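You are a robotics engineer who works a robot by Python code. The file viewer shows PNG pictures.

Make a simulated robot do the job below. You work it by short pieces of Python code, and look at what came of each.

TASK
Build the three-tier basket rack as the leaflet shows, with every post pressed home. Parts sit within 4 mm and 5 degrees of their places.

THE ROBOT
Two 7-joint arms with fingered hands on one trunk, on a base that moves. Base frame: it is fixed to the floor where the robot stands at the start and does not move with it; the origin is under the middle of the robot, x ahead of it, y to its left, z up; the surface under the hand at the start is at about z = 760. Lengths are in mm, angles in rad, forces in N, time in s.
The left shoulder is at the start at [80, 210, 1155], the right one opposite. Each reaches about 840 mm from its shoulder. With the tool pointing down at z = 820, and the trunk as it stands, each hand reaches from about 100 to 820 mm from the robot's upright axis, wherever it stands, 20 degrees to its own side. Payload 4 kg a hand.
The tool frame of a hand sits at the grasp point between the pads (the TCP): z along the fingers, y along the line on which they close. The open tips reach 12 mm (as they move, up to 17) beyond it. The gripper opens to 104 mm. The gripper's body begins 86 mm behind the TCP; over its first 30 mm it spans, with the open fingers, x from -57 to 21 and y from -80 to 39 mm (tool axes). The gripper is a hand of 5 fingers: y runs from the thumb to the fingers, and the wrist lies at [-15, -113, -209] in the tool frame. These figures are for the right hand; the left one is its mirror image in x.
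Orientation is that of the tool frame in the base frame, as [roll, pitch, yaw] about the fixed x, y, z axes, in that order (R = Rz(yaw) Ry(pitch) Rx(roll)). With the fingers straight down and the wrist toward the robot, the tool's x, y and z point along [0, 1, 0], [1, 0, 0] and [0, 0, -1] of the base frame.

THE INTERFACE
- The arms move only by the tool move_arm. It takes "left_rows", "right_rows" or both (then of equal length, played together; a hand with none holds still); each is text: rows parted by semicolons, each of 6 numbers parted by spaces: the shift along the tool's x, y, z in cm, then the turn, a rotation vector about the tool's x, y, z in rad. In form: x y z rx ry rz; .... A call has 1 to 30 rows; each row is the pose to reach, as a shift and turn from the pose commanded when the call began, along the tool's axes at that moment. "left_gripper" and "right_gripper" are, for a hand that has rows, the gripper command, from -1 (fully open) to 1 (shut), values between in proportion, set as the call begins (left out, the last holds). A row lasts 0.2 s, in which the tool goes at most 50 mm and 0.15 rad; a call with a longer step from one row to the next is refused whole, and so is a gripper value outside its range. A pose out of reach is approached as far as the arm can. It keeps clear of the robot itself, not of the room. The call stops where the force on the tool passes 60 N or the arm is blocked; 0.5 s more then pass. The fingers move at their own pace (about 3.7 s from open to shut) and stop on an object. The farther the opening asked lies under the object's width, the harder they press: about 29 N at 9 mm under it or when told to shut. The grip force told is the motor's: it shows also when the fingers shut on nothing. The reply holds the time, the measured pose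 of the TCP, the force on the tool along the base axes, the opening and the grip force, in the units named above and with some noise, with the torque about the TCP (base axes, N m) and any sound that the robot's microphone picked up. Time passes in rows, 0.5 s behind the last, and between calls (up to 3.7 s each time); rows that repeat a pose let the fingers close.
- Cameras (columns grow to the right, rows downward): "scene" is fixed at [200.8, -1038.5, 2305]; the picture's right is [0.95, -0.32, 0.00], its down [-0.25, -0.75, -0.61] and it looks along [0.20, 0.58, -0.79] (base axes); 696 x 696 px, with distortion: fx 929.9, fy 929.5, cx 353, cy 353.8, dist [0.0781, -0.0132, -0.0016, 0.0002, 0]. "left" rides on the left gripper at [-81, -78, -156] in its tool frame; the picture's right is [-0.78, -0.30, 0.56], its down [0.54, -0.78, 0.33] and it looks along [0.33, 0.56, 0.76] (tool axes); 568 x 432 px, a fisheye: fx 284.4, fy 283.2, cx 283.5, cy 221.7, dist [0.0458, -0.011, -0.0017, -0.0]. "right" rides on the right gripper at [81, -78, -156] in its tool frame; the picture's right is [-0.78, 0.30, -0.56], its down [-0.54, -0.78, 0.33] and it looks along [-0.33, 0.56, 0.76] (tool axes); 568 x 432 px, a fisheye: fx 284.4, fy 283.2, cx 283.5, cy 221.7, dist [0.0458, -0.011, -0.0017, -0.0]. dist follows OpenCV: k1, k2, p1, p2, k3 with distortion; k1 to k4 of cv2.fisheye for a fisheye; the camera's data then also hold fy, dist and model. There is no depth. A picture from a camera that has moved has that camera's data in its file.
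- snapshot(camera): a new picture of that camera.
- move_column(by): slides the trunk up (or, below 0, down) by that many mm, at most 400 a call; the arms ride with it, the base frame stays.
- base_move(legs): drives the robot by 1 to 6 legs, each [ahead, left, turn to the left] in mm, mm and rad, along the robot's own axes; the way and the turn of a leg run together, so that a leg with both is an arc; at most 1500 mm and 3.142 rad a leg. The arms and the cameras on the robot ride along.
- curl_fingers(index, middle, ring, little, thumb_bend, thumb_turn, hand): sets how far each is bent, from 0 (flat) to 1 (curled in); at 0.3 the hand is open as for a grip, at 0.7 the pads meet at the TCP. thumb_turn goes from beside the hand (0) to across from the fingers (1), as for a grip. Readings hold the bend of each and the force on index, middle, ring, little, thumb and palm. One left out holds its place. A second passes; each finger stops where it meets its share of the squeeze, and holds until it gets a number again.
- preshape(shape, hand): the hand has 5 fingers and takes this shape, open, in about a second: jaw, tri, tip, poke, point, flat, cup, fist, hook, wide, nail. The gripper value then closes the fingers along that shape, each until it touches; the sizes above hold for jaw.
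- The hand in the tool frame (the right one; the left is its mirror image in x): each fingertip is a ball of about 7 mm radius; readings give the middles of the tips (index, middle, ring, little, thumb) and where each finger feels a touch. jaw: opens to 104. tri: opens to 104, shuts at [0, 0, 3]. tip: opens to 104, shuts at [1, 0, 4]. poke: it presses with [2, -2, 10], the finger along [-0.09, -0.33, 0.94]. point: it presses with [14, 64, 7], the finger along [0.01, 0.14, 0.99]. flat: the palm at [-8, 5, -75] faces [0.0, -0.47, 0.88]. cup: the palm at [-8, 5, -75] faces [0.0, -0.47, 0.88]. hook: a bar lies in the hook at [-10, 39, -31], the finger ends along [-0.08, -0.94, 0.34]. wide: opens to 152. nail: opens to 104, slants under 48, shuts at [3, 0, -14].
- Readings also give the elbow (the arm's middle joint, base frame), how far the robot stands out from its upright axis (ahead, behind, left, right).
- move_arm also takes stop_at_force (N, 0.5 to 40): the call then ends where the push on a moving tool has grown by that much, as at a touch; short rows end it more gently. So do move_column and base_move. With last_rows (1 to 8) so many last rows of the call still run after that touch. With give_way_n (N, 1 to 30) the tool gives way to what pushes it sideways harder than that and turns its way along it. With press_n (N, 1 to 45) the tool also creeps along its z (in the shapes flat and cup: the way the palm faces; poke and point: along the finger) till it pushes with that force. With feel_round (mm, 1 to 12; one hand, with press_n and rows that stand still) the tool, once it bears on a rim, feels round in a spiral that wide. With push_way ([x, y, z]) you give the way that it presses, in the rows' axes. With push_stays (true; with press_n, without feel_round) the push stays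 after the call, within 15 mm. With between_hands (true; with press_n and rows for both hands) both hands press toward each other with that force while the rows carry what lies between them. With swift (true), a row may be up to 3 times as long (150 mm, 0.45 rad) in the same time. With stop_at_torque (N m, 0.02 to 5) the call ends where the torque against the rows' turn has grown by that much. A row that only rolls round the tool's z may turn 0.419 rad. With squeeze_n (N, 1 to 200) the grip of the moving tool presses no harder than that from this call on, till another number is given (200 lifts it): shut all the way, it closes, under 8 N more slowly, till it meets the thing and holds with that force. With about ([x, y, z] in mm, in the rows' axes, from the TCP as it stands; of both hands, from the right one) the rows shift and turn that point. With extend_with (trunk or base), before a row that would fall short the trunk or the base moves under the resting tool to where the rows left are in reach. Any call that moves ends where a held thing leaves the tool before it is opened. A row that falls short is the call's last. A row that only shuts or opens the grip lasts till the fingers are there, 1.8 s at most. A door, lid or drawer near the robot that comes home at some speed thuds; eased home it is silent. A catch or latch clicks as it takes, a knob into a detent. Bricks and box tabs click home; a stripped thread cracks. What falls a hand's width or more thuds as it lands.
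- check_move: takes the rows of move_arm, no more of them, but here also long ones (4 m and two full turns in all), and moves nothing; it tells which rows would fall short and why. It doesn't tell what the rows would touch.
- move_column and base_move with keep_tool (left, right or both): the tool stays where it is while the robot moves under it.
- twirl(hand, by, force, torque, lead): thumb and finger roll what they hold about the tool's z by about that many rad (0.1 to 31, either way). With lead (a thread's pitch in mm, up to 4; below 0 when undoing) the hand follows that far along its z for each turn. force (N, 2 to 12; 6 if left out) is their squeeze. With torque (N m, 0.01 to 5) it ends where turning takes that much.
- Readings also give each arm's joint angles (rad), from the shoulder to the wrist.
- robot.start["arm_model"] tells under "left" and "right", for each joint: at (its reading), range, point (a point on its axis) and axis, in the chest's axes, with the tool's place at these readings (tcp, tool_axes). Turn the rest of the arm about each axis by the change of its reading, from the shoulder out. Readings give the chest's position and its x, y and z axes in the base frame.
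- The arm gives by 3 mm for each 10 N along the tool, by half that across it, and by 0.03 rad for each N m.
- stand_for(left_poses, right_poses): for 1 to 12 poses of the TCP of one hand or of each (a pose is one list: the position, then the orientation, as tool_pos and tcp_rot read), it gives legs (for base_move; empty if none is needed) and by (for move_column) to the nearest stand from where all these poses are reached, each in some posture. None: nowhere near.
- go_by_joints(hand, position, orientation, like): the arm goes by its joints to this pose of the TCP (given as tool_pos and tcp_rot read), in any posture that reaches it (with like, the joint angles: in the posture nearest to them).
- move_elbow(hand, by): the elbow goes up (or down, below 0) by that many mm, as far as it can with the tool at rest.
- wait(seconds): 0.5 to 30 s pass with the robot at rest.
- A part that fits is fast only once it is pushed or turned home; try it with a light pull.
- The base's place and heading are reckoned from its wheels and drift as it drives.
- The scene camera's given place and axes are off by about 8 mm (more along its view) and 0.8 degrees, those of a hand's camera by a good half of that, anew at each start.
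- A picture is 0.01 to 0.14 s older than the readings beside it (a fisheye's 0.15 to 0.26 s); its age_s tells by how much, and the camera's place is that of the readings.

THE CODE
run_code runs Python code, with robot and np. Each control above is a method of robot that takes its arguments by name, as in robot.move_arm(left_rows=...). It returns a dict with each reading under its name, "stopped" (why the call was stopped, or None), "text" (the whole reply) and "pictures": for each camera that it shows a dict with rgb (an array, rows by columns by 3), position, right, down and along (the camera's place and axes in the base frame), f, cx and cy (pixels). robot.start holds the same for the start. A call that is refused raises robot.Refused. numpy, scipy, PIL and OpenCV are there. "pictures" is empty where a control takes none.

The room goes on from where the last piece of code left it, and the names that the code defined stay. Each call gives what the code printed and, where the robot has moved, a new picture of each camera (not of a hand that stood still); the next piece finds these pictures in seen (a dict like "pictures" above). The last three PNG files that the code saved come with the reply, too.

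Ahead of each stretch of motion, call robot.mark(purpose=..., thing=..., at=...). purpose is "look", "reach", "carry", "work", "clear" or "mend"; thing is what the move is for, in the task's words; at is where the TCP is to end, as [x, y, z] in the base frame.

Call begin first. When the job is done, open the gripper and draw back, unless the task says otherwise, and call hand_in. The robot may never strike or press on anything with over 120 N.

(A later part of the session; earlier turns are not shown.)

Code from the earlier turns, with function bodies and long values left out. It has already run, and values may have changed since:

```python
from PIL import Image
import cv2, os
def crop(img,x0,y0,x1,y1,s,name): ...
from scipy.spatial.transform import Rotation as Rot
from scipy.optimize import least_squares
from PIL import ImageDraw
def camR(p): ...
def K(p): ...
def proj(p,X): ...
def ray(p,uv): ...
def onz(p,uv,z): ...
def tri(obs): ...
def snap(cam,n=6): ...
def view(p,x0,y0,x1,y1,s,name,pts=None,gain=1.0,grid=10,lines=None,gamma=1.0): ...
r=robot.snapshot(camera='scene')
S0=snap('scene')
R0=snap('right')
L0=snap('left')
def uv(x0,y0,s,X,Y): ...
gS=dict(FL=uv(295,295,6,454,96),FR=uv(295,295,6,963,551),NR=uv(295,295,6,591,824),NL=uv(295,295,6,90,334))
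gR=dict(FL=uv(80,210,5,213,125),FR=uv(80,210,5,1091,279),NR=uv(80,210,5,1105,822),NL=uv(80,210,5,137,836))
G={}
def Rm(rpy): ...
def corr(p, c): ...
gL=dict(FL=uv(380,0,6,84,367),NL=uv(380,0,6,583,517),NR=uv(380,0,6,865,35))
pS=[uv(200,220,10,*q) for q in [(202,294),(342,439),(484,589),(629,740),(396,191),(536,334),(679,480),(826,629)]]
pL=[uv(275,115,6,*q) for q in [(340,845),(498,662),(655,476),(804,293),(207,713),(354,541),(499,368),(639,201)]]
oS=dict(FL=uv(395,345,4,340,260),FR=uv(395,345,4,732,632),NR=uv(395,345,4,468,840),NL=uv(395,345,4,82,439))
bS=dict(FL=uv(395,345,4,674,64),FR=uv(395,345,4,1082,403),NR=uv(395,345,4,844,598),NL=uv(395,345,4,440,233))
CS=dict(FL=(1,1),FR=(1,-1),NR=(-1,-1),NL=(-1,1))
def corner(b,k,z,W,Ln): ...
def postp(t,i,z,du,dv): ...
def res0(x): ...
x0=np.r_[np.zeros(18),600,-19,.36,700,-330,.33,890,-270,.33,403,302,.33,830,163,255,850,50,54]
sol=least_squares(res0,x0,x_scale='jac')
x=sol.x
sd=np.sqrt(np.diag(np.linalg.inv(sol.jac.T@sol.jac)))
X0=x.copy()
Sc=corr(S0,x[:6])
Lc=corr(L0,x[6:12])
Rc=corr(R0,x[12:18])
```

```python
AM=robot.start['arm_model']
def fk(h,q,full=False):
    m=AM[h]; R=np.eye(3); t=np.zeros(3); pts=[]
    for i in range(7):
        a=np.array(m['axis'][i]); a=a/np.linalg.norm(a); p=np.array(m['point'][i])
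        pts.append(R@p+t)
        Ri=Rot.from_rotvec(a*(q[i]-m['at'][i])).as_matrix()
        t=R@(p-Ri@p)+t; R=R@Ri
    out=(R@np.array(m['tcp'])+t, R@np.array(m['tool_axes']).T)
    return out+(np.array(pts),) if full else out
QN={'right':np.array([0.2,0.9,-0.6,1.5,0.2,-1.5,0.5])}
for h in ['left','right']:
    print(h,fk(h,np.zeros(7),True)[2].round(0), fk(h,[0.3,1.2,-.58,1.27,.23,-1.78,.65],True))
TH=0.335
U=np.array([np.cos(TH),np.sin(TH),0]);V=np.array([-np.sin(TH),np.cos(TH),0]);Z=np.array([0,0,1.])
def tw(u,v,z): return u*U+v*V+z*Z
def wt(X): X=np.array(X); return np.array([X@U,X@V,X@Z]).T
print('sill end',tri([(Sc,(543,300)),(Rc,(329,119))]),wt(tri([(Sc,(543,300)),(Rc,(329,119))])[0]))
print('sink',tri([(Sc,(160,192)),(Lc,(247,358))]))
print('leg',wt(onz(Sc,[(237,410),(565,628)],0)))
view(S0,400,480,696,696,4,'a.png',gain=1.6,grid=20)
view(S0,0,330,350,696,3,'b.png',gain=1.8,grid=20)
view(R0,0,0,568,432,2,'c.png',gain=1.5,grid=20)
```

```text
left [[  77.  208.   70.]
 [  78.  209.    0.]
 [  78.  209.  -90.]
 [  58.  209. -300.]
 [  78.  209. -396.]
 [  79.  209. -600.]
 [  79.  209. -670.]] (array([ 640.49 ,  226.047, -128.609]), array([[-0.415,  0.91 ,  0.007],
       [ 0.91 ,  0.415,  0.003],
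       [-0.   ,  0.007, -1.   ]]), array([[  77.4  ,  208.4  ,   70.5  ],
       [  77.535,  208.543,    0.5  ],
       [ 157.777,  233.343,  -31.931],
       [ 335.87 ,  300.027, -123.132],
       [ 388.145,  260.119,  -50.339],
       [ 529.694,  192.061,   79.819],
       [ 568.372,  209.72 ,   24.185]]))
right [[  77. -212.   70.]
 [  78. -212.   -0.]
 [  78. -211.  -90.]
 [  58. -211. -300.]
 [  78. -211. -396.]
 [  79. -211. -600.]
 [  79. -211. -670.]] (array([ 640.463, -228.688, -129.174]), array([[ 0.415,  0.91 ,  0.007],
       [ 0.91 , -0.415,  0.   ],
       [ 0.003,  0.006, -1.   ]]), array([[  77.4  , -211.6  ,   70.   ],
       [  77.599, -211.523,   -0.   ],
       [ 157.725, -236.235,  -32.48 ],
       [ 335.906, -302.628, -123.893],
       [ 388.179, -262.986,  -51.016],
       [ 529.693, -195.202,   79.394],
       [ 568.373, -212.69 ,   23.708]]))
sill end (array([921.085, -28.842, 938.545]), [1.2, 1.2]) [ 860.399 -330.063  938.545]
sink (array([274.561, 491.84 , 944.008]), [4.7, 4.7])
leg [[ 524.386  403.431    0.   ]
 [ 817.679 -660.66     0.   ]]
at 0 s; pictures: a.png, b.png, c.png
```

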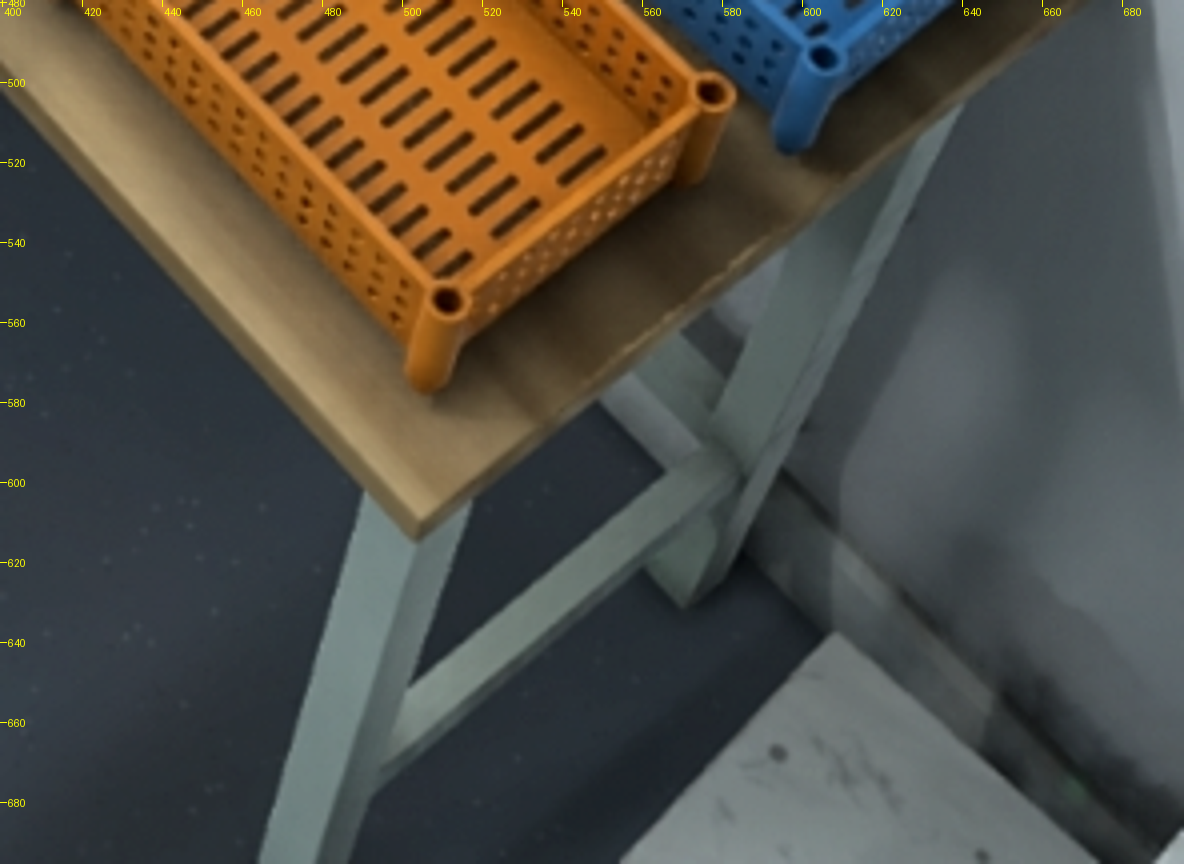

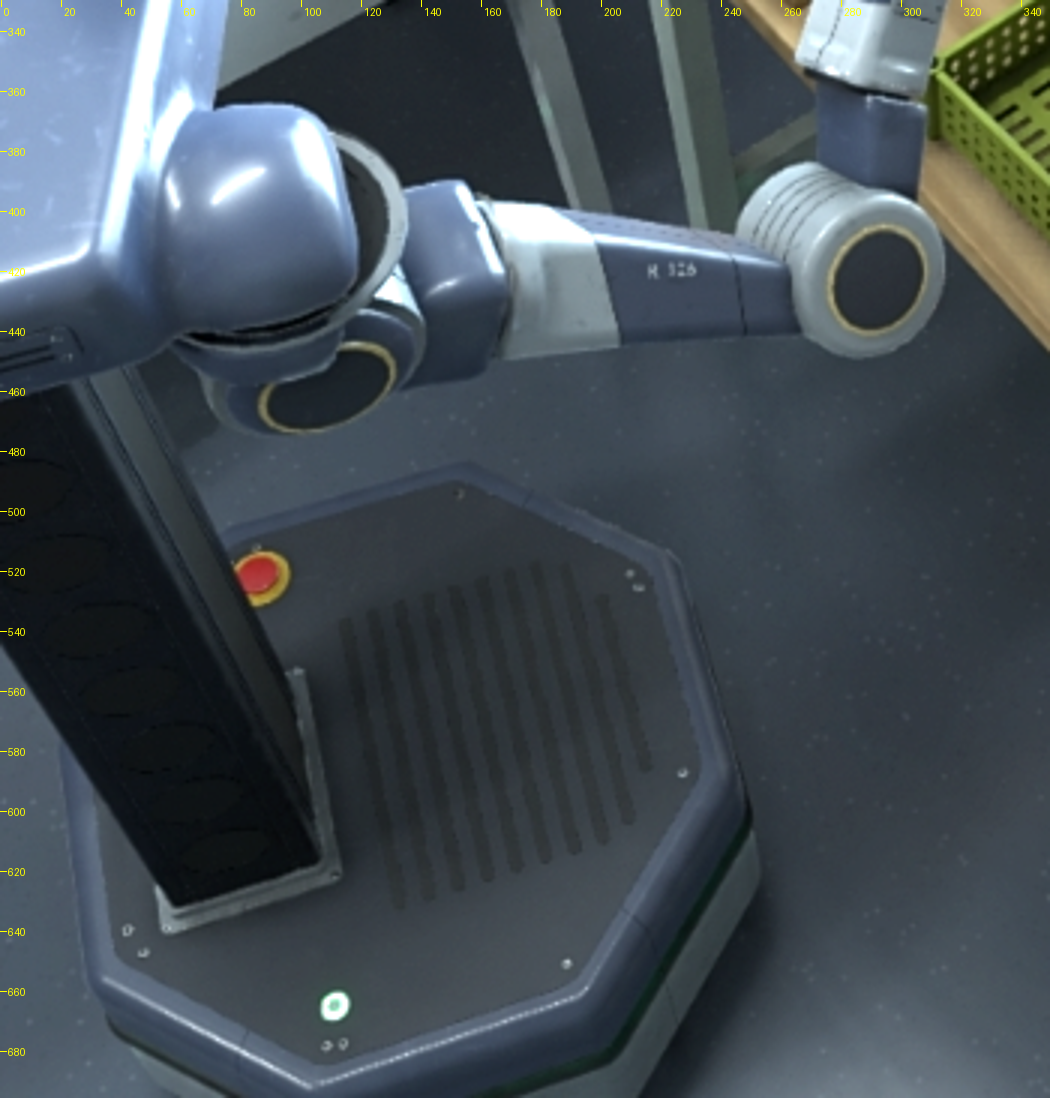

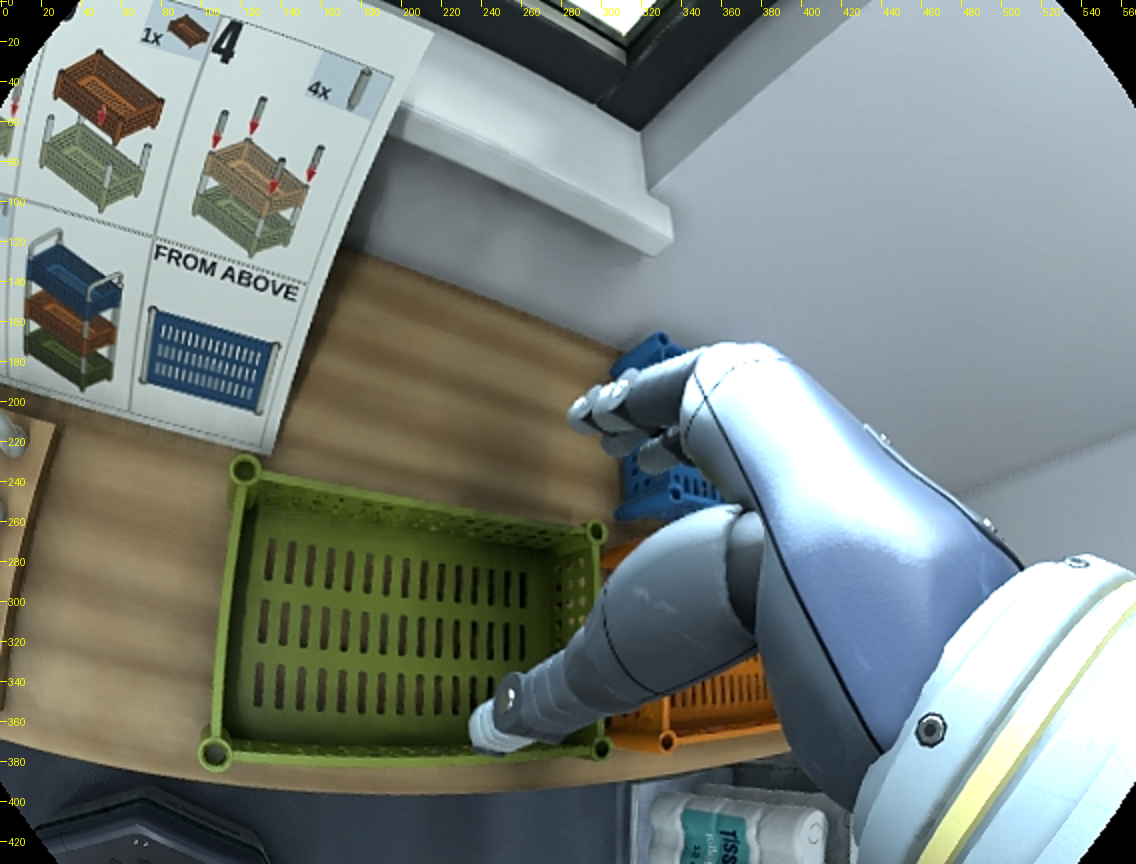

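```python
for z in [0,150,300]:
    print(z,wt(onz(Rc,[(316,392),(315,431),(400,431)],z)).round(0))
view(L0,440,0,568,160,6,'a.png',gain=2.0,grid=10)
def ik(h,pos,R,base,zc,q0,w=0.02):
    Rb=Rot.from_euler('z',base[2]).as_matrix(); o=np.array([base[0]+4*np.cos(base[2]),base[1]+4*np.sin(base[2]),zc-2])
    pl=Rb.T@(pos-o); Rl=Rb.T@R; rg=np.array(AM[h]['range'])
    def f(q):
        p,r=fk(h,q); return np.r_[(p-pl)/100,Rot.from_matrix(r@Rl.T).as_rotvec(),w*(q-q0)]
    s=least_squares(f,np.clip(q0,rg[:,0]+.06,rg[:,1]-.06),bounds=(rg[:,0]+.05,rg[:,1]-.05),max_nfev=40)
    pts=fk(h,s.x,True)[2]@Rb.T+o
    return s.x,np.linalg.norm(s.fun[:3])*100,np.linalg.norm(s.fun[3:6]),pts
def Rd(a): # fingers down, tool y at angle a from the table's inward direction
    return Rm([np.pi,0,np.pi/2+TH+a])
QO=np.array([0.6,1.1,-1.2,1.5,0.7,-1.5,0.5])
def test(bu,bv,bh=0):
    b=np.r_[tw(bu,bv,0)[:2],TH+bh]
    T=[('left','p0',(475,240,840),0.6,1155),('left','p3',(475,79,840),0.6,1155),('left','h2',(625,160,810),0,1155),
       ('left','NL',(470,-93,905),0,1155),('left','FL',(629,-85,905),0,1155),('left','NR',(480,-342,905),-.6,1155),('left','FR',(640,-335,905),-.6,1155),
       ('left','oL',(562,-405,830),-1.57,1155),('right','oR',(562,-655,830),1.57,1155),
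       ('left','bL',(769,-420,830),-1.55,1100),('right','bR',(775,-670,830),1.59,1100),
       ('left','gL',(549,-89,990),-1.53,1250),('right','gR',(560,-339,990),1.61,1250),
       ('left','gL2',(549,-89,1160),-1.53,1400),('right','gR2',(560,-339,1160),1.61,1400),('left','hR',(560,-339,1190),-1.53,1400)]
    for h,n,p,a,zc in T:
        q,e,er,pts=ik(h,tw(*p),Rd(a),b,zc,QO); print(h,n,q.round(2),round(e,1),round(er,3),'elbow',wt(pts[3]).round(0))
test(150,-270)
```

```text
0 [[  264. -1089.     0.]
 [   50. -1087.     0.]
 [ -136. -1853.     0.]]
150 [[  297.  -961.   150.]
 [  110.  -960.   150.]
 [  -52. -1628.   150.]]
300 [[  330.  -834.   300.]
 [  171.  -833.   300.]
 [   32. -1404.   300.]]
left p0 [ 1.75  0.34 -0.82  1.94  0.41 -1.53 -0.16] 0.0 0.001 elbow [202.  22. 866.]
left p3 [ 1.82  1.31 -2.07  2.34  0.39 -1.25  1.39] 0.1 0.002 elbow [ 143.  218. 1085.]
left h2 [ 1.47  0.7  -1.15  1.6   0.8  -1.23 -0.22] 0.0 0.001 elbow [232. 127. 920.]
left NL [ 1.22  0.86 -1.61  2.52  0.53 -1.82  0.95] 3.4 0.064 elbow [291. 159. 958.]
left FL [ 0.92  0.89 -1.26  2.01  0.55 -1.6   0.71] 0.0 0.0 elbow [355. 132. 960.]
left NR [ 0.13  0.93 -1.35  2.1   0.48 -1.72  0.99] 0.0 0.001 elbow [465. -10. 971.]
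left FR [ 0.21  1.07 -1.22  1.64  0.69 -1.38  0.62] 0.0 0.0 elbow [ 482.   12. 1005.]
left oL [ 0.1   0.94 -1.22  1.41  1.16 -1.17 -0.47] 0.0 0.001 elbow [467. -20. 972.]
right oR [ 1.21  0.9  -0.97  1.25  1.38 -1.92 -1.66] 0.0 0.001 elbow [ 296. -700.  957.]
left bL [-0.39  1.44 -0.67  0.08  1.27 -1.21 -1.23] 1.2 0.027 elbow [ 509. -163. 1043.]
right bR [ 0.52  1.45 -0.69  0.08  1.25 -1.67 -2.03] 6.3 0.149 elbow [ 482. -640. 1047.]
left gL [ 1.02  0.82 -1.06  1.8   1.43 -1.76 -0.94] 0.0 0.001 elbow [ 329.  130. 1038.]
right gR [ 0.69  0.89 -1.12  1.76  1.38 -1.59 -0.75] 0.0 0.001 elbow [ 396. -640. 1052.]
left gL2 [ 0.99  0.86 -1.01  1.81  1.47 -1.8  -0.9 ] 0.0 0.001 elbow [ 339.  131. 1195.]
right gR2 [ 0.66  0.93 -1.07  1.77  1.41 -1.62 -0.71] 0.0 0.001 elbow [ 406. -639. 1210.]
left hR [ 0.25  1.09 -1.07  1.66  1.3  -1.45 -0.33] 0.0 0.001 elbow [ 481.   21. 1252.]
at 0 s; pictures: a.png
```

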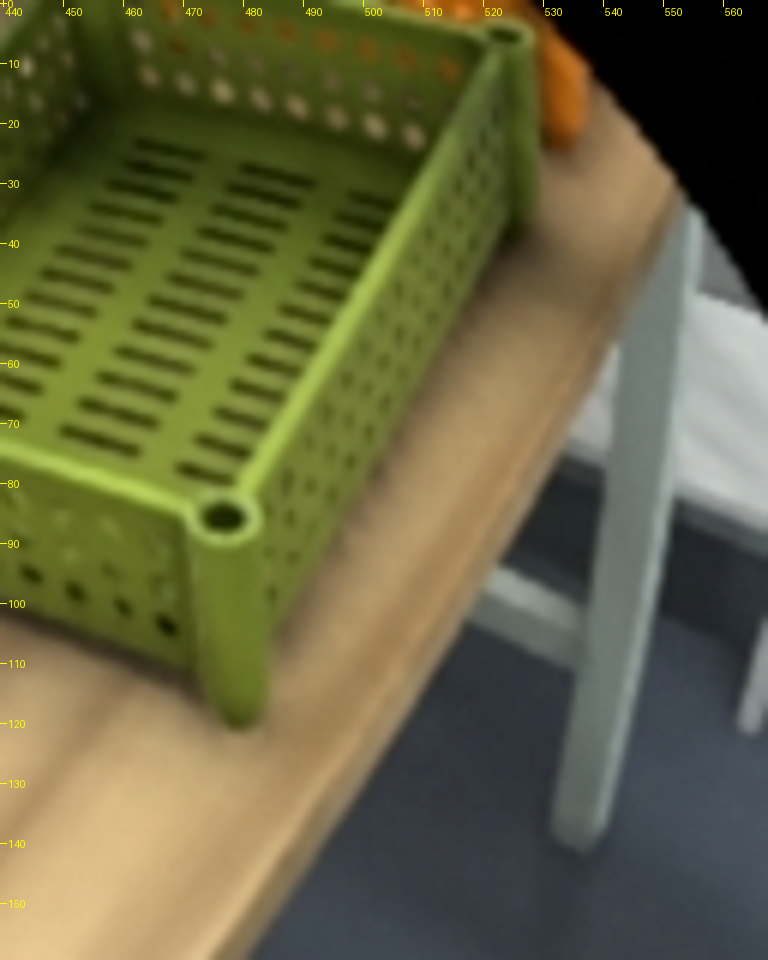

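```python
from scipy.spatial.transform import Slerp
from scipy.ndimage import gaussian_filter1d
ST=dict(robot.start); LOG=[]
def upd(r,show=True,hands=('left','right')):
    global ST
    ST.update({k:v for k,v in r.items() if k!='pictures'}); LOG.append(r)
    if show:
        skip=('joint angles','elbow','bend','chest','stands out','trunk travel','shape','tcp_rot','robot x')
        other=[h for h in ('left','right') if h not in hands]
        for l in r['text'].split('\n'):
            k=l.split(':')[0]
            if any(s in k for s in skip) and len(k)<32 or any(k.startswith(o+'_') for o in other): continue
            print(l)
        for h in hands:
            p,R=pose(h); print(' ',h,'uvz',wt(p).round(1),'rot',ST[h+'_tcp_rot'],'q',np.round(ST[h+'_joint angles'],2),'elbow',wt(ST[h+'_elbow']).round(0))
        print('  chest',ST['chest position'],'stopped:',r['stopped'])
    return r
def pose(h): return np.array(ST[h+'_tool_pos'],float),Rm(ST[h+'_tcp_rot'])
def dense(p0,R0,wps,rnd=12,N=600):
    Ps=[p0]+[np.array(w[0],float) for w in wps]; Rs=[R0]+[w[1] for w in wps]
    d=np.array([max(np.linalg.norm(Ps[i+1]-Ps[i]),1e-3) for i in range(len(wps))]); s=np.r_[0,np.cumsum(d)]
    t=np.linspace(0,s[-1],N); Pp=np.array([np.interp(t,s,np.array(Ps)[:,k]) for k in range(3)]).T
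    idx=[i for i,R in enumerate(Rs) if R is not None]
    rv=Rot.from_matrix(R0.T@Slerp(s[idx],Rot.from_matrix([Rs[i] for i in idx]))(np.clip(t,0,s[idx[-1]])).as_matrix()).as_rotvec()
    A=np.c_[(Pp-p0)@R0,rv]
    if len(wps)>1 and rnd:
        sg=min(rnd/s[-1]*N,N/5); E=np.r_[2*A[0]-A[:0:-1],A,2*A[-1]-A[-2::-1]]; A=gaussian_filter1d(E,sg,axis=0)[N-1:2*N-1]
    return A
def timing(As,v,w,nmin):
    c=np.max([np.maximum(np.linalg.norm(np.diff(A[:,:3],axis=0),axis=1)/v,np.linalg.norm(np.diff(A[:,3:],axis=0),axis=1)/w) for A in As],axis=0)+1e-9
    c=np.r_[0,np.cumsum(c)]
    for n in range(max(nmin,1),31):
        sp=np.minimum(1,np.minimum((np.arange(n)+.7)/3,(n-np.arange(n)-.5)/3))
        if sp.sum()/sp.max()>=c[-1] and (n>=5 or sp.sum()>=c[-1]): break
    else:
        if c[-1]>30: raise ValueError('too long')
        sp=np.ones(30)
    return np.interp(np.cumsum(sp)/sp.sum()*c[-1],c,np.arange(len(c)))
def txt(A,ix):
    B=np.array([np.interp(ix,np.arange(len(A)),A[:,k]) for k in range(6)]).T
    return [' '.join('%.3f'%a for a in b[:3]/10)+' '+' '.join('%.4f'%a for a in b[3:]) for b in B]
def mkrows(left=None,right=None,v=42,w=.13,nmin=1,rnd=12,hold=0):
    D={h:dense(*pose(h),wp,rnd) for h,wp in (('left',left),('right',right)) if wp is not None}
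    ix=timing(list(D.values()),v,w,nmin); out={}
    for h,A in D.items():
        t=txt(A,ix); out[h+'_rows']='; '.join(t+[t[-1]]*hold)
    return out
def go(left=None,right=None,v=42,w=.13,nmin=1,rnd=12,hold=0,show=True,**kw):
    rows=mkrows(left,right,v,w,nmin,rnd,hold)
    return upd(robot.move_arm(**rows,**kw),show,[k[:-5] for k in rows])
def chk(left=None,right=None,**k):
    print(robot.check_move(**mkrows(left,right,**k))['text'])
def gw(w): return 1-2*w/104
def mark(p,t,at): robot.mark(purpose=p,thing=t,at=[float(round(a,1)) for a in at])
test(120,-200)
Rpark=Rm([np.pi,0,np.pi/2+1.45])
chk(right=[((420,-440,1010),Rpark)])
chk(left=[((450,50,1000),Rm([np.pi,0,np.pi/2-.3]))])
```

```text
left p0 [ 1.54  0.18 -0.8   2.08  0.2  -1.56 -0.05] 0.0 0.001 elbow [189.  50. 856.]
left p3 [ 1.56  0.91 -1.96  2.32  0.21 -1.64  1.33] 0.1 0.001 elbow [185. 250. 976.]
left h2 [ 1.36  0.78 -1.33  1.65  0.72 -1.16  0.1 ] 0.0 0.001 elbow [225. 216. 937.]
left NL [ 0.75  0.78 -1.5   2.39  0.3  -1.96  1.1 ] 0.0 0.001 elbow [342. 166. 940.]
left FL [ 0.62  0.96 -1.23  1.86  0.49 -1.62  0.87] 0.0 0.0 elbow [388. 164. 976.]
left NR [-0.09  1.04 -1.28  1.82  0.51 -1.63  1.01] 0.0 0.0 elbow [458.   4. 996.]
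left FR [-0.03  1.17 -1.18  1.34  0.7  -1.3   0.63] 0.0 0.0 elbow [ 475.   19. 1029.]
left oL [-0.19  1.04 -1.1   1.08  1.19 -1.11 -0.53] 0.0 0.001 elbow [455. -20. 994.]
right oR [ 1.09  1.06 -0.88  0.85  1.35 -1.93 -1.9 ] 0.0 0.001 elbow [ 306. -645.  995.]
left bL [-0.49  1.42 -0.67  0.08  1.26 -0.93 -1.18] 11.9 0.242 elbow [ 467. -118. 1037.]
right bR [ 0.59  1.46 -0.7   0.08  1.23 -1.5  -2.12] 15.5 0.367 elbow [ 441. -588. 1050.]
left gL [ 0.78  0.88 -1.08  1.72  1.38 -1.62 -0.81] 0.0 0.001 elbow [ 349.  181. 1051.]
right gR [ 0.78  0.9  -1.02  1.63  1.43 -1.7  -0.96] 0.0 0.001 elbow [ 352. -585. 1054.]
left gL2 [ 0.76  0.92 -1.03  1.73  1.41 -1.66 -0.77] 0.0 0.001 elbow [ 359.  181. 1209.]
right gR2 [ 0.76  0.94 -0.98  1.64  1.45 -1.73 -0.92] 0.0 0.001 elbow [ 361. -585. 1212.]
left hR [ 0.01  1.17 -1.03  1.38  1.27 -1.37 -0.36] 0.0 0.001 elbow [ 474.   30. 1272.]
every row is in reach
right fingertips at the last pose, as now bent (base frame): [[420.0, -382.0, 1007.0], [437.0, -383.0, 1006.0], [454.0, -385.0, 1010.0], [469.0, -389.0, 1029.0], [412.0, -499.0, 1007.0]]
left hand would fall short: row 5, 6, 7, 8, 9, 10, 11, 12 (row 5: joint 1, 2 at its end (1 is at the shoulder); short by 18.0 mm and 0.017 rad; another posture of the arm reaches the last pose; with extend_with the robot looks for a place from which the rows are in reach)
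left fingertips at the last pose, as now bent (base frame): [[502.0, 27.0, 997.0], [508.0, 43.0, 996.0], [514.0, 59.0, 1000.0], [516.0, 74.0, 1019.0], [392.0, 67.0, 998.0]]
at 0 s; pictures: scene
```

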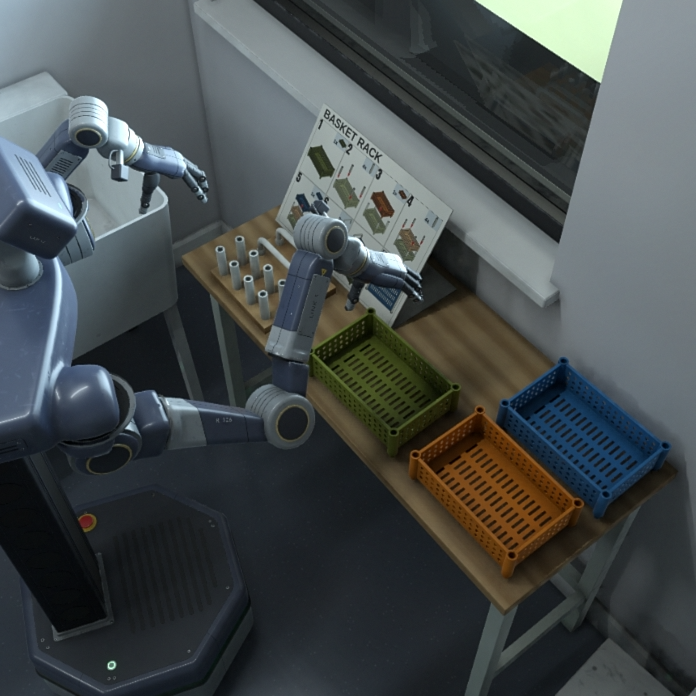

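```python
mark('clear','right hand off the green basket',(420,-440,1010))
go(right=[((420,-440,1010),Rpark)],right_gripper=gw(50))
S1=snap('scene');R1=snap('right')
mark('reach','posts',tw(396,138,1036))
r=upd(robot.base_move(legs=[[136,-201,TH]])); print(ST['robot x, y, heading'])
S2=snap('scene');R2=snap('right');L2=snap('left')
```

```text
time: 3.5
right_tool_pos: [421.5, -439.9, 1011.5]
right_force: [0.3, -0.7, 0.8]
right_moment: [0.0, 0.03, 0.02]
right_width: 49.5
right_gripper_force: 0.0
right_finger forces: [0.1, 0.1, 0.0, 0.0, 0.1, 0.1]
right_fingertips: [[5.7, 32.3, 4.8], [-10.8, 31.7, 3.7], [-26.7, 33.5, -0.2], [-42.8, 34.1, -12.2], [-0.1, -32.9, 3.1]]
right joints allow a turn about the tool's z of: [3.142, -0.524]
  right uvz [ 253.4 -554.  1011.5] rot [-3.14, -0.002, 3.02] q [ 1.3   1.47 -1.14  1.11  1.97 -1.91 -1.47] elbow [ -30. -523. 1118.]
  chest [1.6, 0.4, 1155.0] stopped: None
time: 5.9
left_tool_pos: [321.4, 264.2, 1035.7]
left_force: [0.5, -0.5, 0.0]
left_moment: [0.01, -0.01, 0.01]
left_width: 103.9
left_gripper_force: 0.1
left_finger forces: [0.1, 0.0, 0.0, 0.0, 0.0, 0.1]
left_fingertips: [[-6.2, 57.5, 3.7], [11.0, 58.7, 3.9], [27.4, 60.2, 0.0], [42.8, 57.1, -19.1], [-0.1, -59.3, 1.9]]
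right_tool_pos: [710.9, -442.5, 1010.0]
right_force: [-0.1, -0.5, -0.1]
right_moment: [-0.01, -0.02, 0.01]
right_width: 49.5
right_gripper_force: 0.0
right_finger forces: [0.0, 0.1, 0.0, 0.0, 0.0, 0.0]
right_fingertips: [[5.7, 32.3, 4.8], [-10.8, 31.7, 3.7], [-26.7, 33.5, -0.2], [-42.8, 34.1, -12.2], [-0.1, -32.9, 3.1]]
  left uvz [ 390.4  143.8 1035.7] rot [-3.14, 0.0, 1.919] q [-1.34 -1.16  2.36  2.29  1.52 -1.81  0.27] elbow [  95.  249. 1024.]
  right uvz [ 525.9 -651.6 1010. ] rot [-3.14, -0.001, -2.913] q [ 1.3   1.47 -1.14  1.11  1.96 -1.91 -1.47] elbow [ 249. -715. 1116.]
  chest [166.5, -173.3, 1155.0] stopped: None
[165.7, -174.0, 0.347]
at 6 s; pictures: scene, right, left
```

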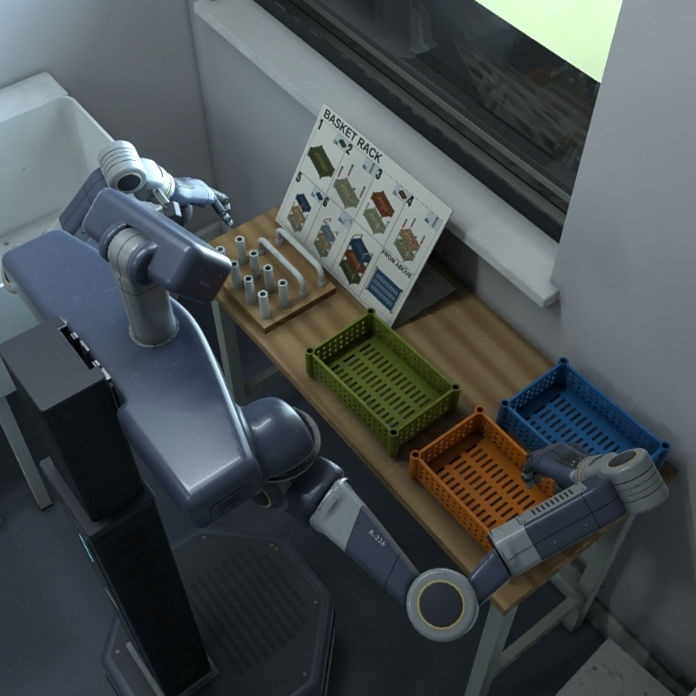

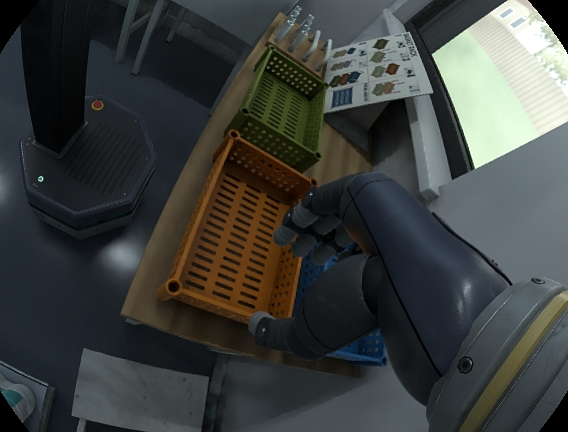

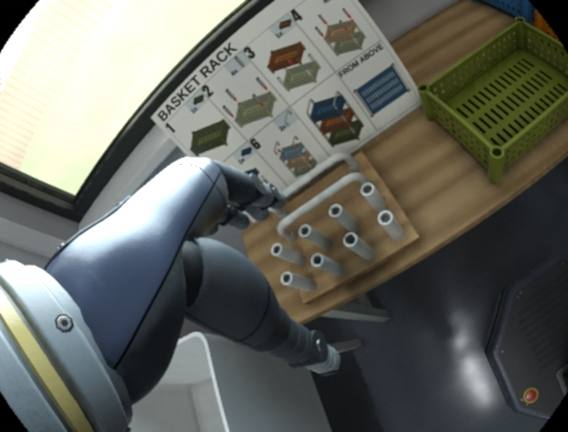

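```python
def warp(p,O,ex,ey,nx,ny):
    jj,ii=np.meshgrid(np.arange(nx),np.arange(ny)); X=O+jj.reshape(-1,1)*ex+ii.reshape(-1,1)*ey
    m=proj(p,X).reshape(ny,nx,2).astype(np.float32)
    return cv2.remap(p['rgb'],m[...,0],m[...,1],cv2.INTER_CUBIC)
TL=np.array([666.,571.6,1024.8]);TR=np.array([806.7,176.1,1025.7]);BL=np.array([526.3,525.2,760])
ims=[warp(c,TL,(TR-TL)/1000,(BL-TL)/720,1000,720) for c in (corr(S1,X0[:6]),corr(L2,X0[6:12]))]
Image.fromarray(np.clip(np.vstack(ims)*1.4,0,255).astype(np.uint8)).save('a.png')
def ring(p,X,rng=10,ri=6.3,ro=10.3,st=.4):
    # finds a dark hole in a bright ring near X on the plane z=X[2]
    h=int((ro+rng)/st); n=2*h+1
    W=warp(p,X+h*st*U+h*st*V,-V*st,-U*st,n,n); g=W.astype(np.float32).mean(2)
    k=int(ro/st); yy,xx=np.mgrid[-k:k+1,-k:k+1]*st; rr=np.hypot(xx,yy)
    T=(1/(1+np.exp(-(rr-ri)/.7))).astype(np.float32); M=(rr<ro-.6).astype(np.float32)
    C=np.nan_to_num(cv2.matchTemplate(g,T,cv2.TM_CCOEFF_NORMED,mask=M),nan=-1,posinf=-1,neginf=-1)
    i,j=np.unravel_index(C[1:-1,1:-1].argmax(),(C.shape[0]-2,C.shape[1]-2)); i+=1;j+=1
    di=.5*(C[i-1,j]-C[i+1,j])/(C[i-1,j]-2*C[i,j]+C[i+1,j]-1e-9); dj=.5*(C[i,j-1]-C[i,j+1])/(C[i,j-1]-2*C[i,j]+C[i,j+1]-1e-9)
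    ci,cj=i+np.clip(di,-1,1)+k,j+np.clip(dj,-1,1)+k
    Y=X+(h-ci)*st*U+(h-cj)*st*V
    W=np.clip(W*(200/max(np.percentile(W,98),1)),0,255).astype(np.uint8); W=cv2.resize(W,(120,120),interpolation=cv2.INTER_LINEAR); s=120/n
    cv2.circle(W,(int((cj+.5)*s*16-8),int((ci+.5)*s*16-8)),int(ri/st*s*16),(255,0,0),1,cv2.LINE_AA,4)
    return proj(p,Y)[0],Y,float(C[i,j]),W
def sheet(tiles,name,nc=10):
    nr=-(-len(tiles)//nc); im=Image.new('RGB',(120*min(nc,len(tiles)),120*nr)); d=ImageDraw.Draw(im)
    for i,(t,W) in enumerate(tiles):
        im.paste(Image.fromarray(W),(120*(i%nc),120*(i//nc))); d.text((120*(i%nc)+2,120*(i//nc)),t,fill=(255,255,0))
    im.save(name)
def pts_of(x):
    D={}
    for n,b in (('g',x[18:21]),('o',x[21:24]),('b',x[24:27])):
        for k in CS: D[n+k]=corner(b,k,*x[30:33])
    for i in range(8): D['p%d'%i]=postp(x[27:30],i,*x[33:36])
    return D
PT=pts_of(X0); CC={'scene':X0[:6],'left':X0[6:12],'right':X0[12:18]}
VIEWS={'S1':(S1,'scene',0),'L0':(L0,'left',0),'R0':(R0,'right',0),'R1':(R1,'right',0),'L2':(L2,'left',1),'R2':(R2,'right',1)}
CAND={};tiles=[]
for vn,(p,cn,ep) in VIEWS.items():
    c=corr(p,CC[cn]); H,Wd=p['rgb'].shape[:2]
    for n,X in PT.items():
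        q=proj(c,X)[0]
        if not(4<q[0]<Wd-4 and 4<q[1]<H-4): continue
        q2,Y,sc,W=ring(c,X,rng=10,ri=6.3 if n[0]=='p' else 6.5)
        if sc>.6: CAND[vn,n]=(q2,sc); tiles.append(('%s %s %.2f'%(vn,n,sc),W))
sheet(tiles,'b.png')
```

```text
at 6 s; pictures: a.png, b.png
```

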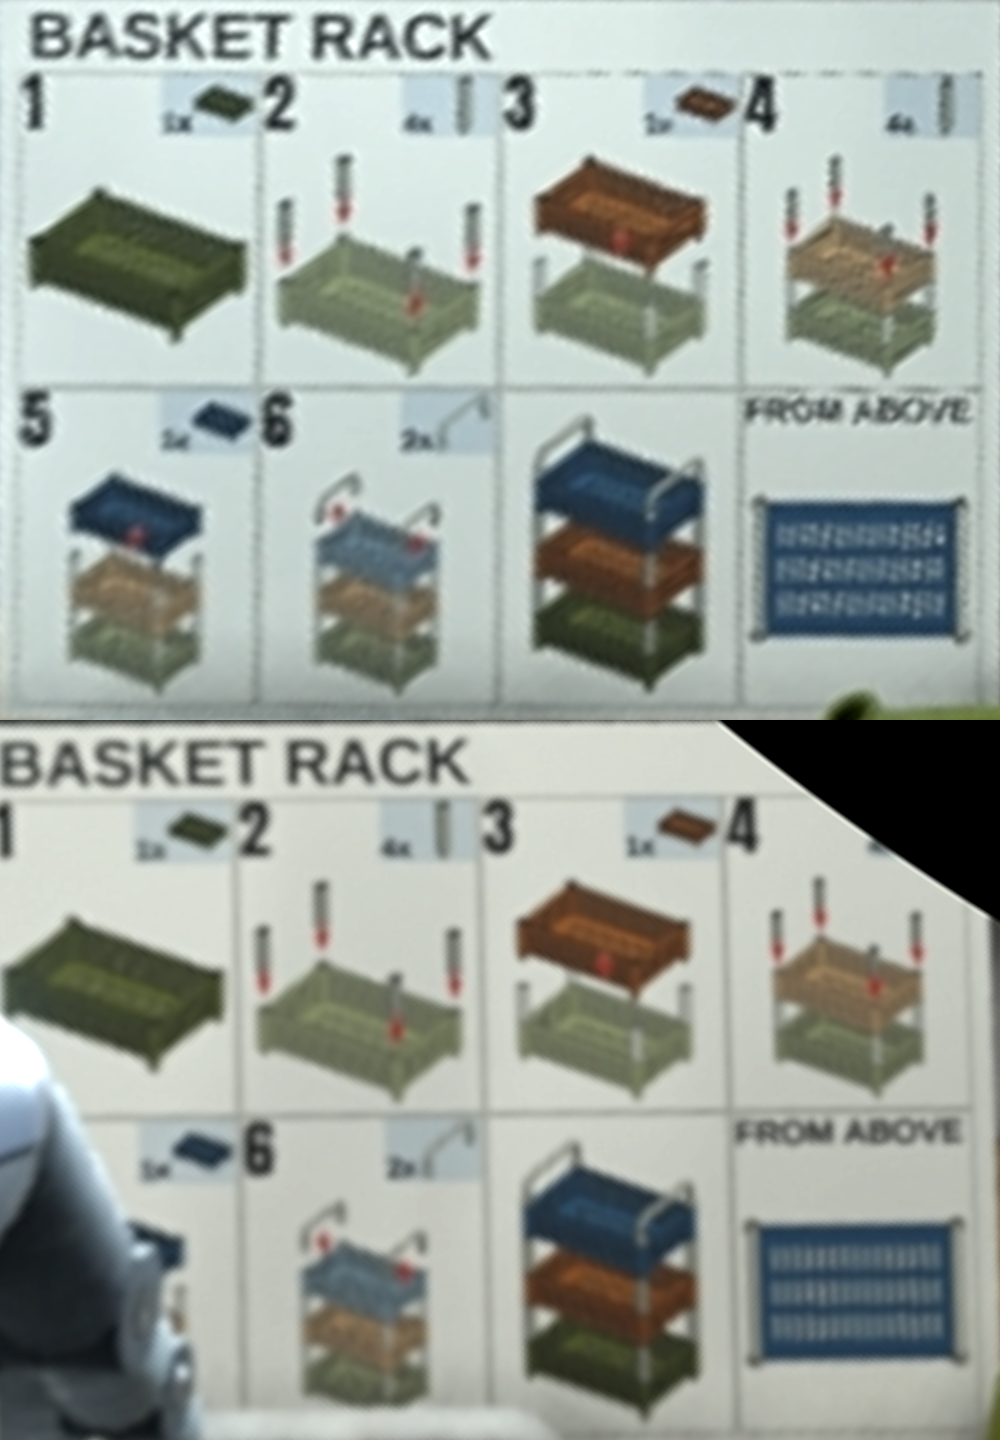

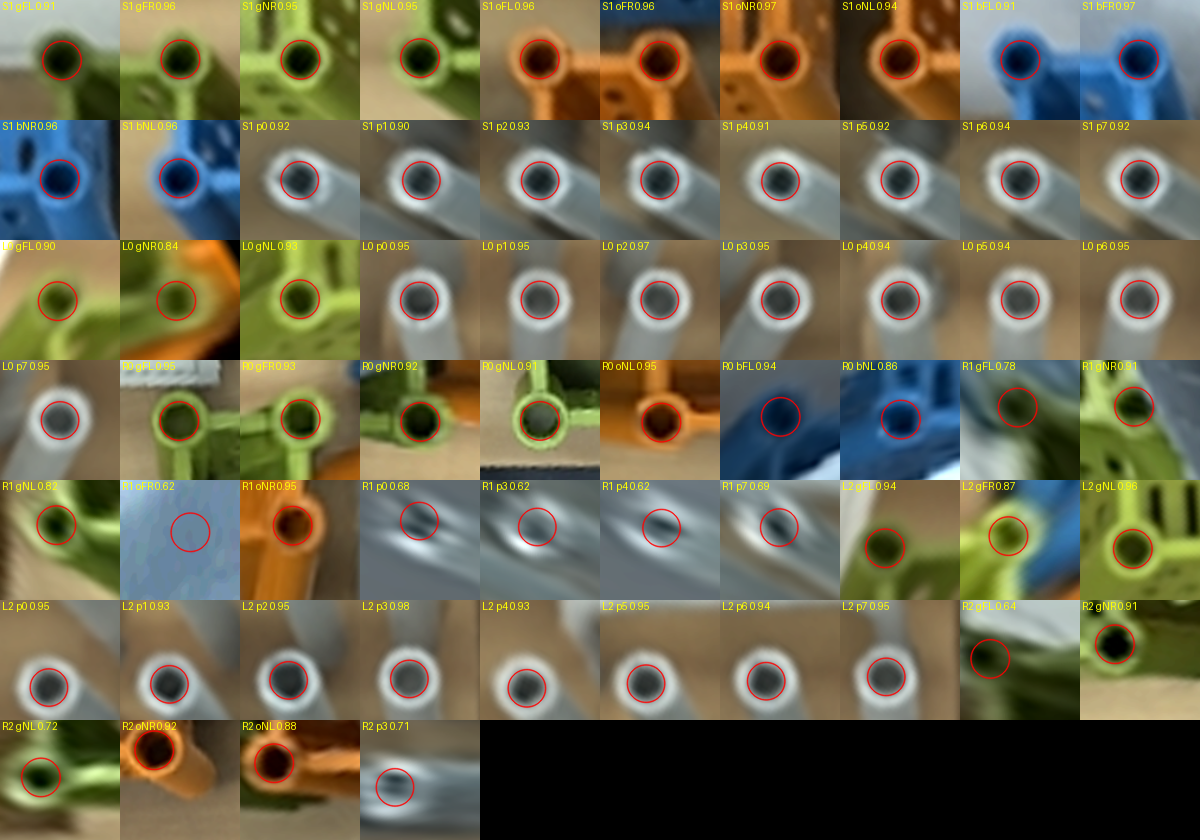

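```python
OBS={k:v[0] for k,v in CAND.items() if v[1]>.81 and k not in [('R0','bFL'),('R0','bNL')]}
# general bundle adjustment: PAR name -> value, PRI name -> (mean, sd)
PAR={'c_scene':X0[:6],'c_left':X0[6:12],'c_right':X0[12:18],'g':X0[18:21],'o':X0[21:24],'b':X0[24:27],'t':X0[27:30],'dim':X0[30:36],'e0':np.zeros(3)}
PRI={'c_scene':(np.zeros(6),np.r_[6,6,10,[.009]*3]),'c_left':(np.zeros(6),np.r_[[3.]*3,[.005]*3]),'c_right':(np.zeros(6),np.r_[[3.]*3,[.005]*3]),'e0':(np.zeros(3),np.array([4,4,.01]))}
for i in range(8): PAR['dp%d'%i]=np.zeros(2); PRI['dp%d'%i]=(np.zeros(2),np.ones(2)*.3)
def point(P_,n):
    if n in P_: return P_[n]
    d=P_['dim']
    if n[0]=='p': return postp(P_['t'],int(n[1]),*d[3:6])+np.r_[P_['d'+n],0]
    b=P_[n[:-2]]
    return corner(b,n[-2:],d[0] if len(b)==3 else b[3],d[1],d[2])
def vcam(P_,vn):
    p,cn,ep=VIEWS[vn]; c=corr(p,P_['c_'+cn]+P_.get('v'+vn,0))
    if 'e%d'%ep in P_:
        e=P_['e%d'%ep]; Rz=Rot.from_euler('z',e[2]).as_matrix()
        c['position']=Rz@c['position']+np.r_[e[:2],0]
        for k in ('right','down','along'): c[k]=Rz@c[k]
    return c
def ba(show=True):
    global SD
    for vn,(p,cn,ep) in VIEWS.items():
        if cn!='scene' and 'v'+vn not in PAR: PAR['v'+vn]=np.zeros(6); PRI['v'+vn]=(np.zeros(6),np.r_[[.3]*3,[.0008]*3])
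    ks=list(PAR); sl=np.cumsum([0]+[len(PAR[k]) for k in ks])
    un=lambda x:{k:x[sl[i]:sl[i+1]] for i,k in enumerate(ks)}
    byv={vn:[n for (v,n) in OBS if v==vn] for vn in VIEWS}; byv={k:v for k,v in byv.items() if v}
    def f(x):
        P_=un(x); e=[]; pc={n:point(P_,n) for n in set(n for v,n in OBS)}
        for vn,ns in byv.items():
            e.append(((proj(vcam(P_,vn),[pc[n] for n in ns])-np.array([OBS[vn,n] for n in ns]))/(.12 if VIEWS[vn][1]=='scene' else .22)).ravel())
        for k,(m,s) in PRI.items(): e.append((P_[k]-m)/s)
        return np.concatenate(e)
    s=least_squares(f,np.concatenate([PAR[k] for k in ks]),x_scale='jac',loss='soft_l1',f_scale=2.5,max_nfev=25)
    PAR.update(un(s.x)); SD=un(np.sqrt(np.diag(np.linalg.pinv(s.jac.T@s.jac))))
    if show:
        print('cost',s.cost,len(s.fun)); i=0
        for vn,ns in byv.items():
            e=s.fun[i:i+2*len(ns)].reshape(-1,2); i+=2*len(ns); print(vn,'rms %.1f'%np.sqrt((e**2).mean()),[(n,a.round(1)) for n,a in zip(ns,e) if abs(a).max()>2.5],PAR.get('v'+vn))
        for k in ks:
            if k[0]!='v' and k[:2]!='dp': print(k,PAR[k].round(4),'+-',SD[k].round(4))
np.set_printoptions(suppress=True,precision=4,linewidth=170)
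ba()
mark('reach','post',point(PAR,'p0'))
r=upd(robot.preshape(shape='tri',hand='left'),hands=['left']); print(ST['left_bend'])
```

```text
cost 26.45159986198583 173
S1 rms 0.6 [] None
L0 rms 0.4 [] [-0.0491  0.0079 -0.2315  0.0005  0.0005 -0.0004]
R0 rms 0.7 [] [ 0.0119  0.0133  0.0771 -0.0001 -0.0001  0.0003]
R1 rms 0.4 [] [ 0.1311 -0.0363 -0.0592  0.0002  0.0004 -0.0002]
L2 rms 0.5 [] [ 0.0462  0.0203  0.2689 -0.0007 -0.0006  0.0002]
R2 rms 0.4 [] [-0.1016  0.0106 -0.0215 -0.0001 -0.0003  0.    ]
c_scene [-4.6134 -7.4701 11.1084  0.0004 -0.0026 -0.0053] +- [3.3442 2.8757 4.859  0.0014 0.002  0.0022]
c_left [-0.2845  3.0438  3.5325 -0.0057 -0.0064 -0.0066] +- [2.082  2.7048 2.2025 0.0025 0.0023 0.0021]
c_right [ 4.7871 -1.2522 -0.3869  0.      0.0027  0.0038] +- [2.1462 1.391  1.9036 0.0018 0.0025 0.0022]
g [591.332  -13.3819   0.3962] +- [1.476  1.2285 0.0026]
o [ 706.5921 -304.9902    0.362 ] +- [1.0787 0.9248 0.0026]
b [ 907.6987 -246.591     0.3776] +- [0.7226 0.7249 0.0027]
t [388.0307 307.706    0.3602] +- [2.4253 2.2593 0.0032]
dim [847.941  159.1249 248.7526 858.764   49.6446  53.062 ] +- [2.7411 0.5562 0.8355 2.7379 0.3054 0.2254]
e0 [-3.2904 -5.3757  0.0165] +- [0.9292 0.9664 0.001 ]
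time: 6.8
left_tool_pos: [321.6, 264.1, 1035.6]
left_force: [-0.1, -0.5, 0.5]
left_moment: [-0.01, 0.01, 0.0]
left_width: 102.3
left_gripper_force: 0.0
left_finger forces: [0.0, 0.0, 0.1, 0.1, 0.1, 0.0]
left_fingertips: [[-8.0, 58.2, 3.0], [9.1, 59.1, 3.8], [24.8, -8.1, -51.3], [35.6, -9.1, -55.3], [-0.1, -59.3, 1.9]]
  left uvz [ 390.6  143.7 1035.6] rot [-3.138, 0.0, 1.92] q [-1.34 -1.16  2.36  2.29  1.52 -1.81  0.27] elbow [  99.  251. 1022.]
  chest [166.6, -173.4, 1155.0] stopped: None
[0.31, 0.3, 0.92, 0.92, 0.3, 0.97]
at 7 s; pictures: scene
```

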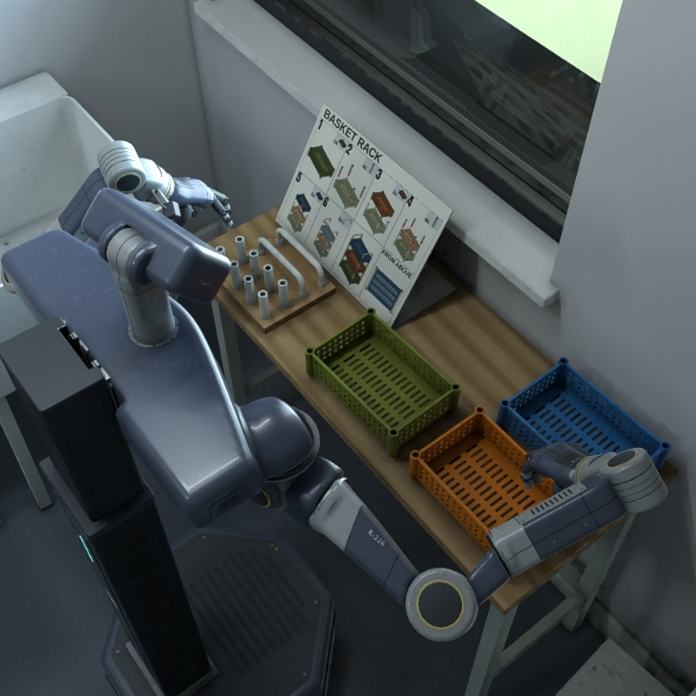

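```python
def base(): return np.array(ST['robot x, y, heading'],float)
X=point(PAR,'p3'); tgt=X+[0,0,115]
q,e,er,pts=ik('left',tgt,Rd(.45),base(),1155,np.array([1.1,.8,-1.4,2.1,.3,-1.6,.8])); print(q,e,er,wt(pts[3]))
mark('reach','post',tgt)
try:
    r=upd(robot.go_by_joints(hand='left',position=list(tgt),orientation=[np.pi,0,np.pi/2+TH+.45],like=list(q)),hands=['left'])
except robot.Refused as ex: print('refused',ex)
```

```text
[ 1.2988  1.0528 -1.1333  2.3534  0.7736 -1.9571  0.9827] 0.029000913768238778 0.00046816513554982667 [226.9049 243.3863 998.0473]
refused it found no way there; nothing moved
at 7 s; pictures: scene
```

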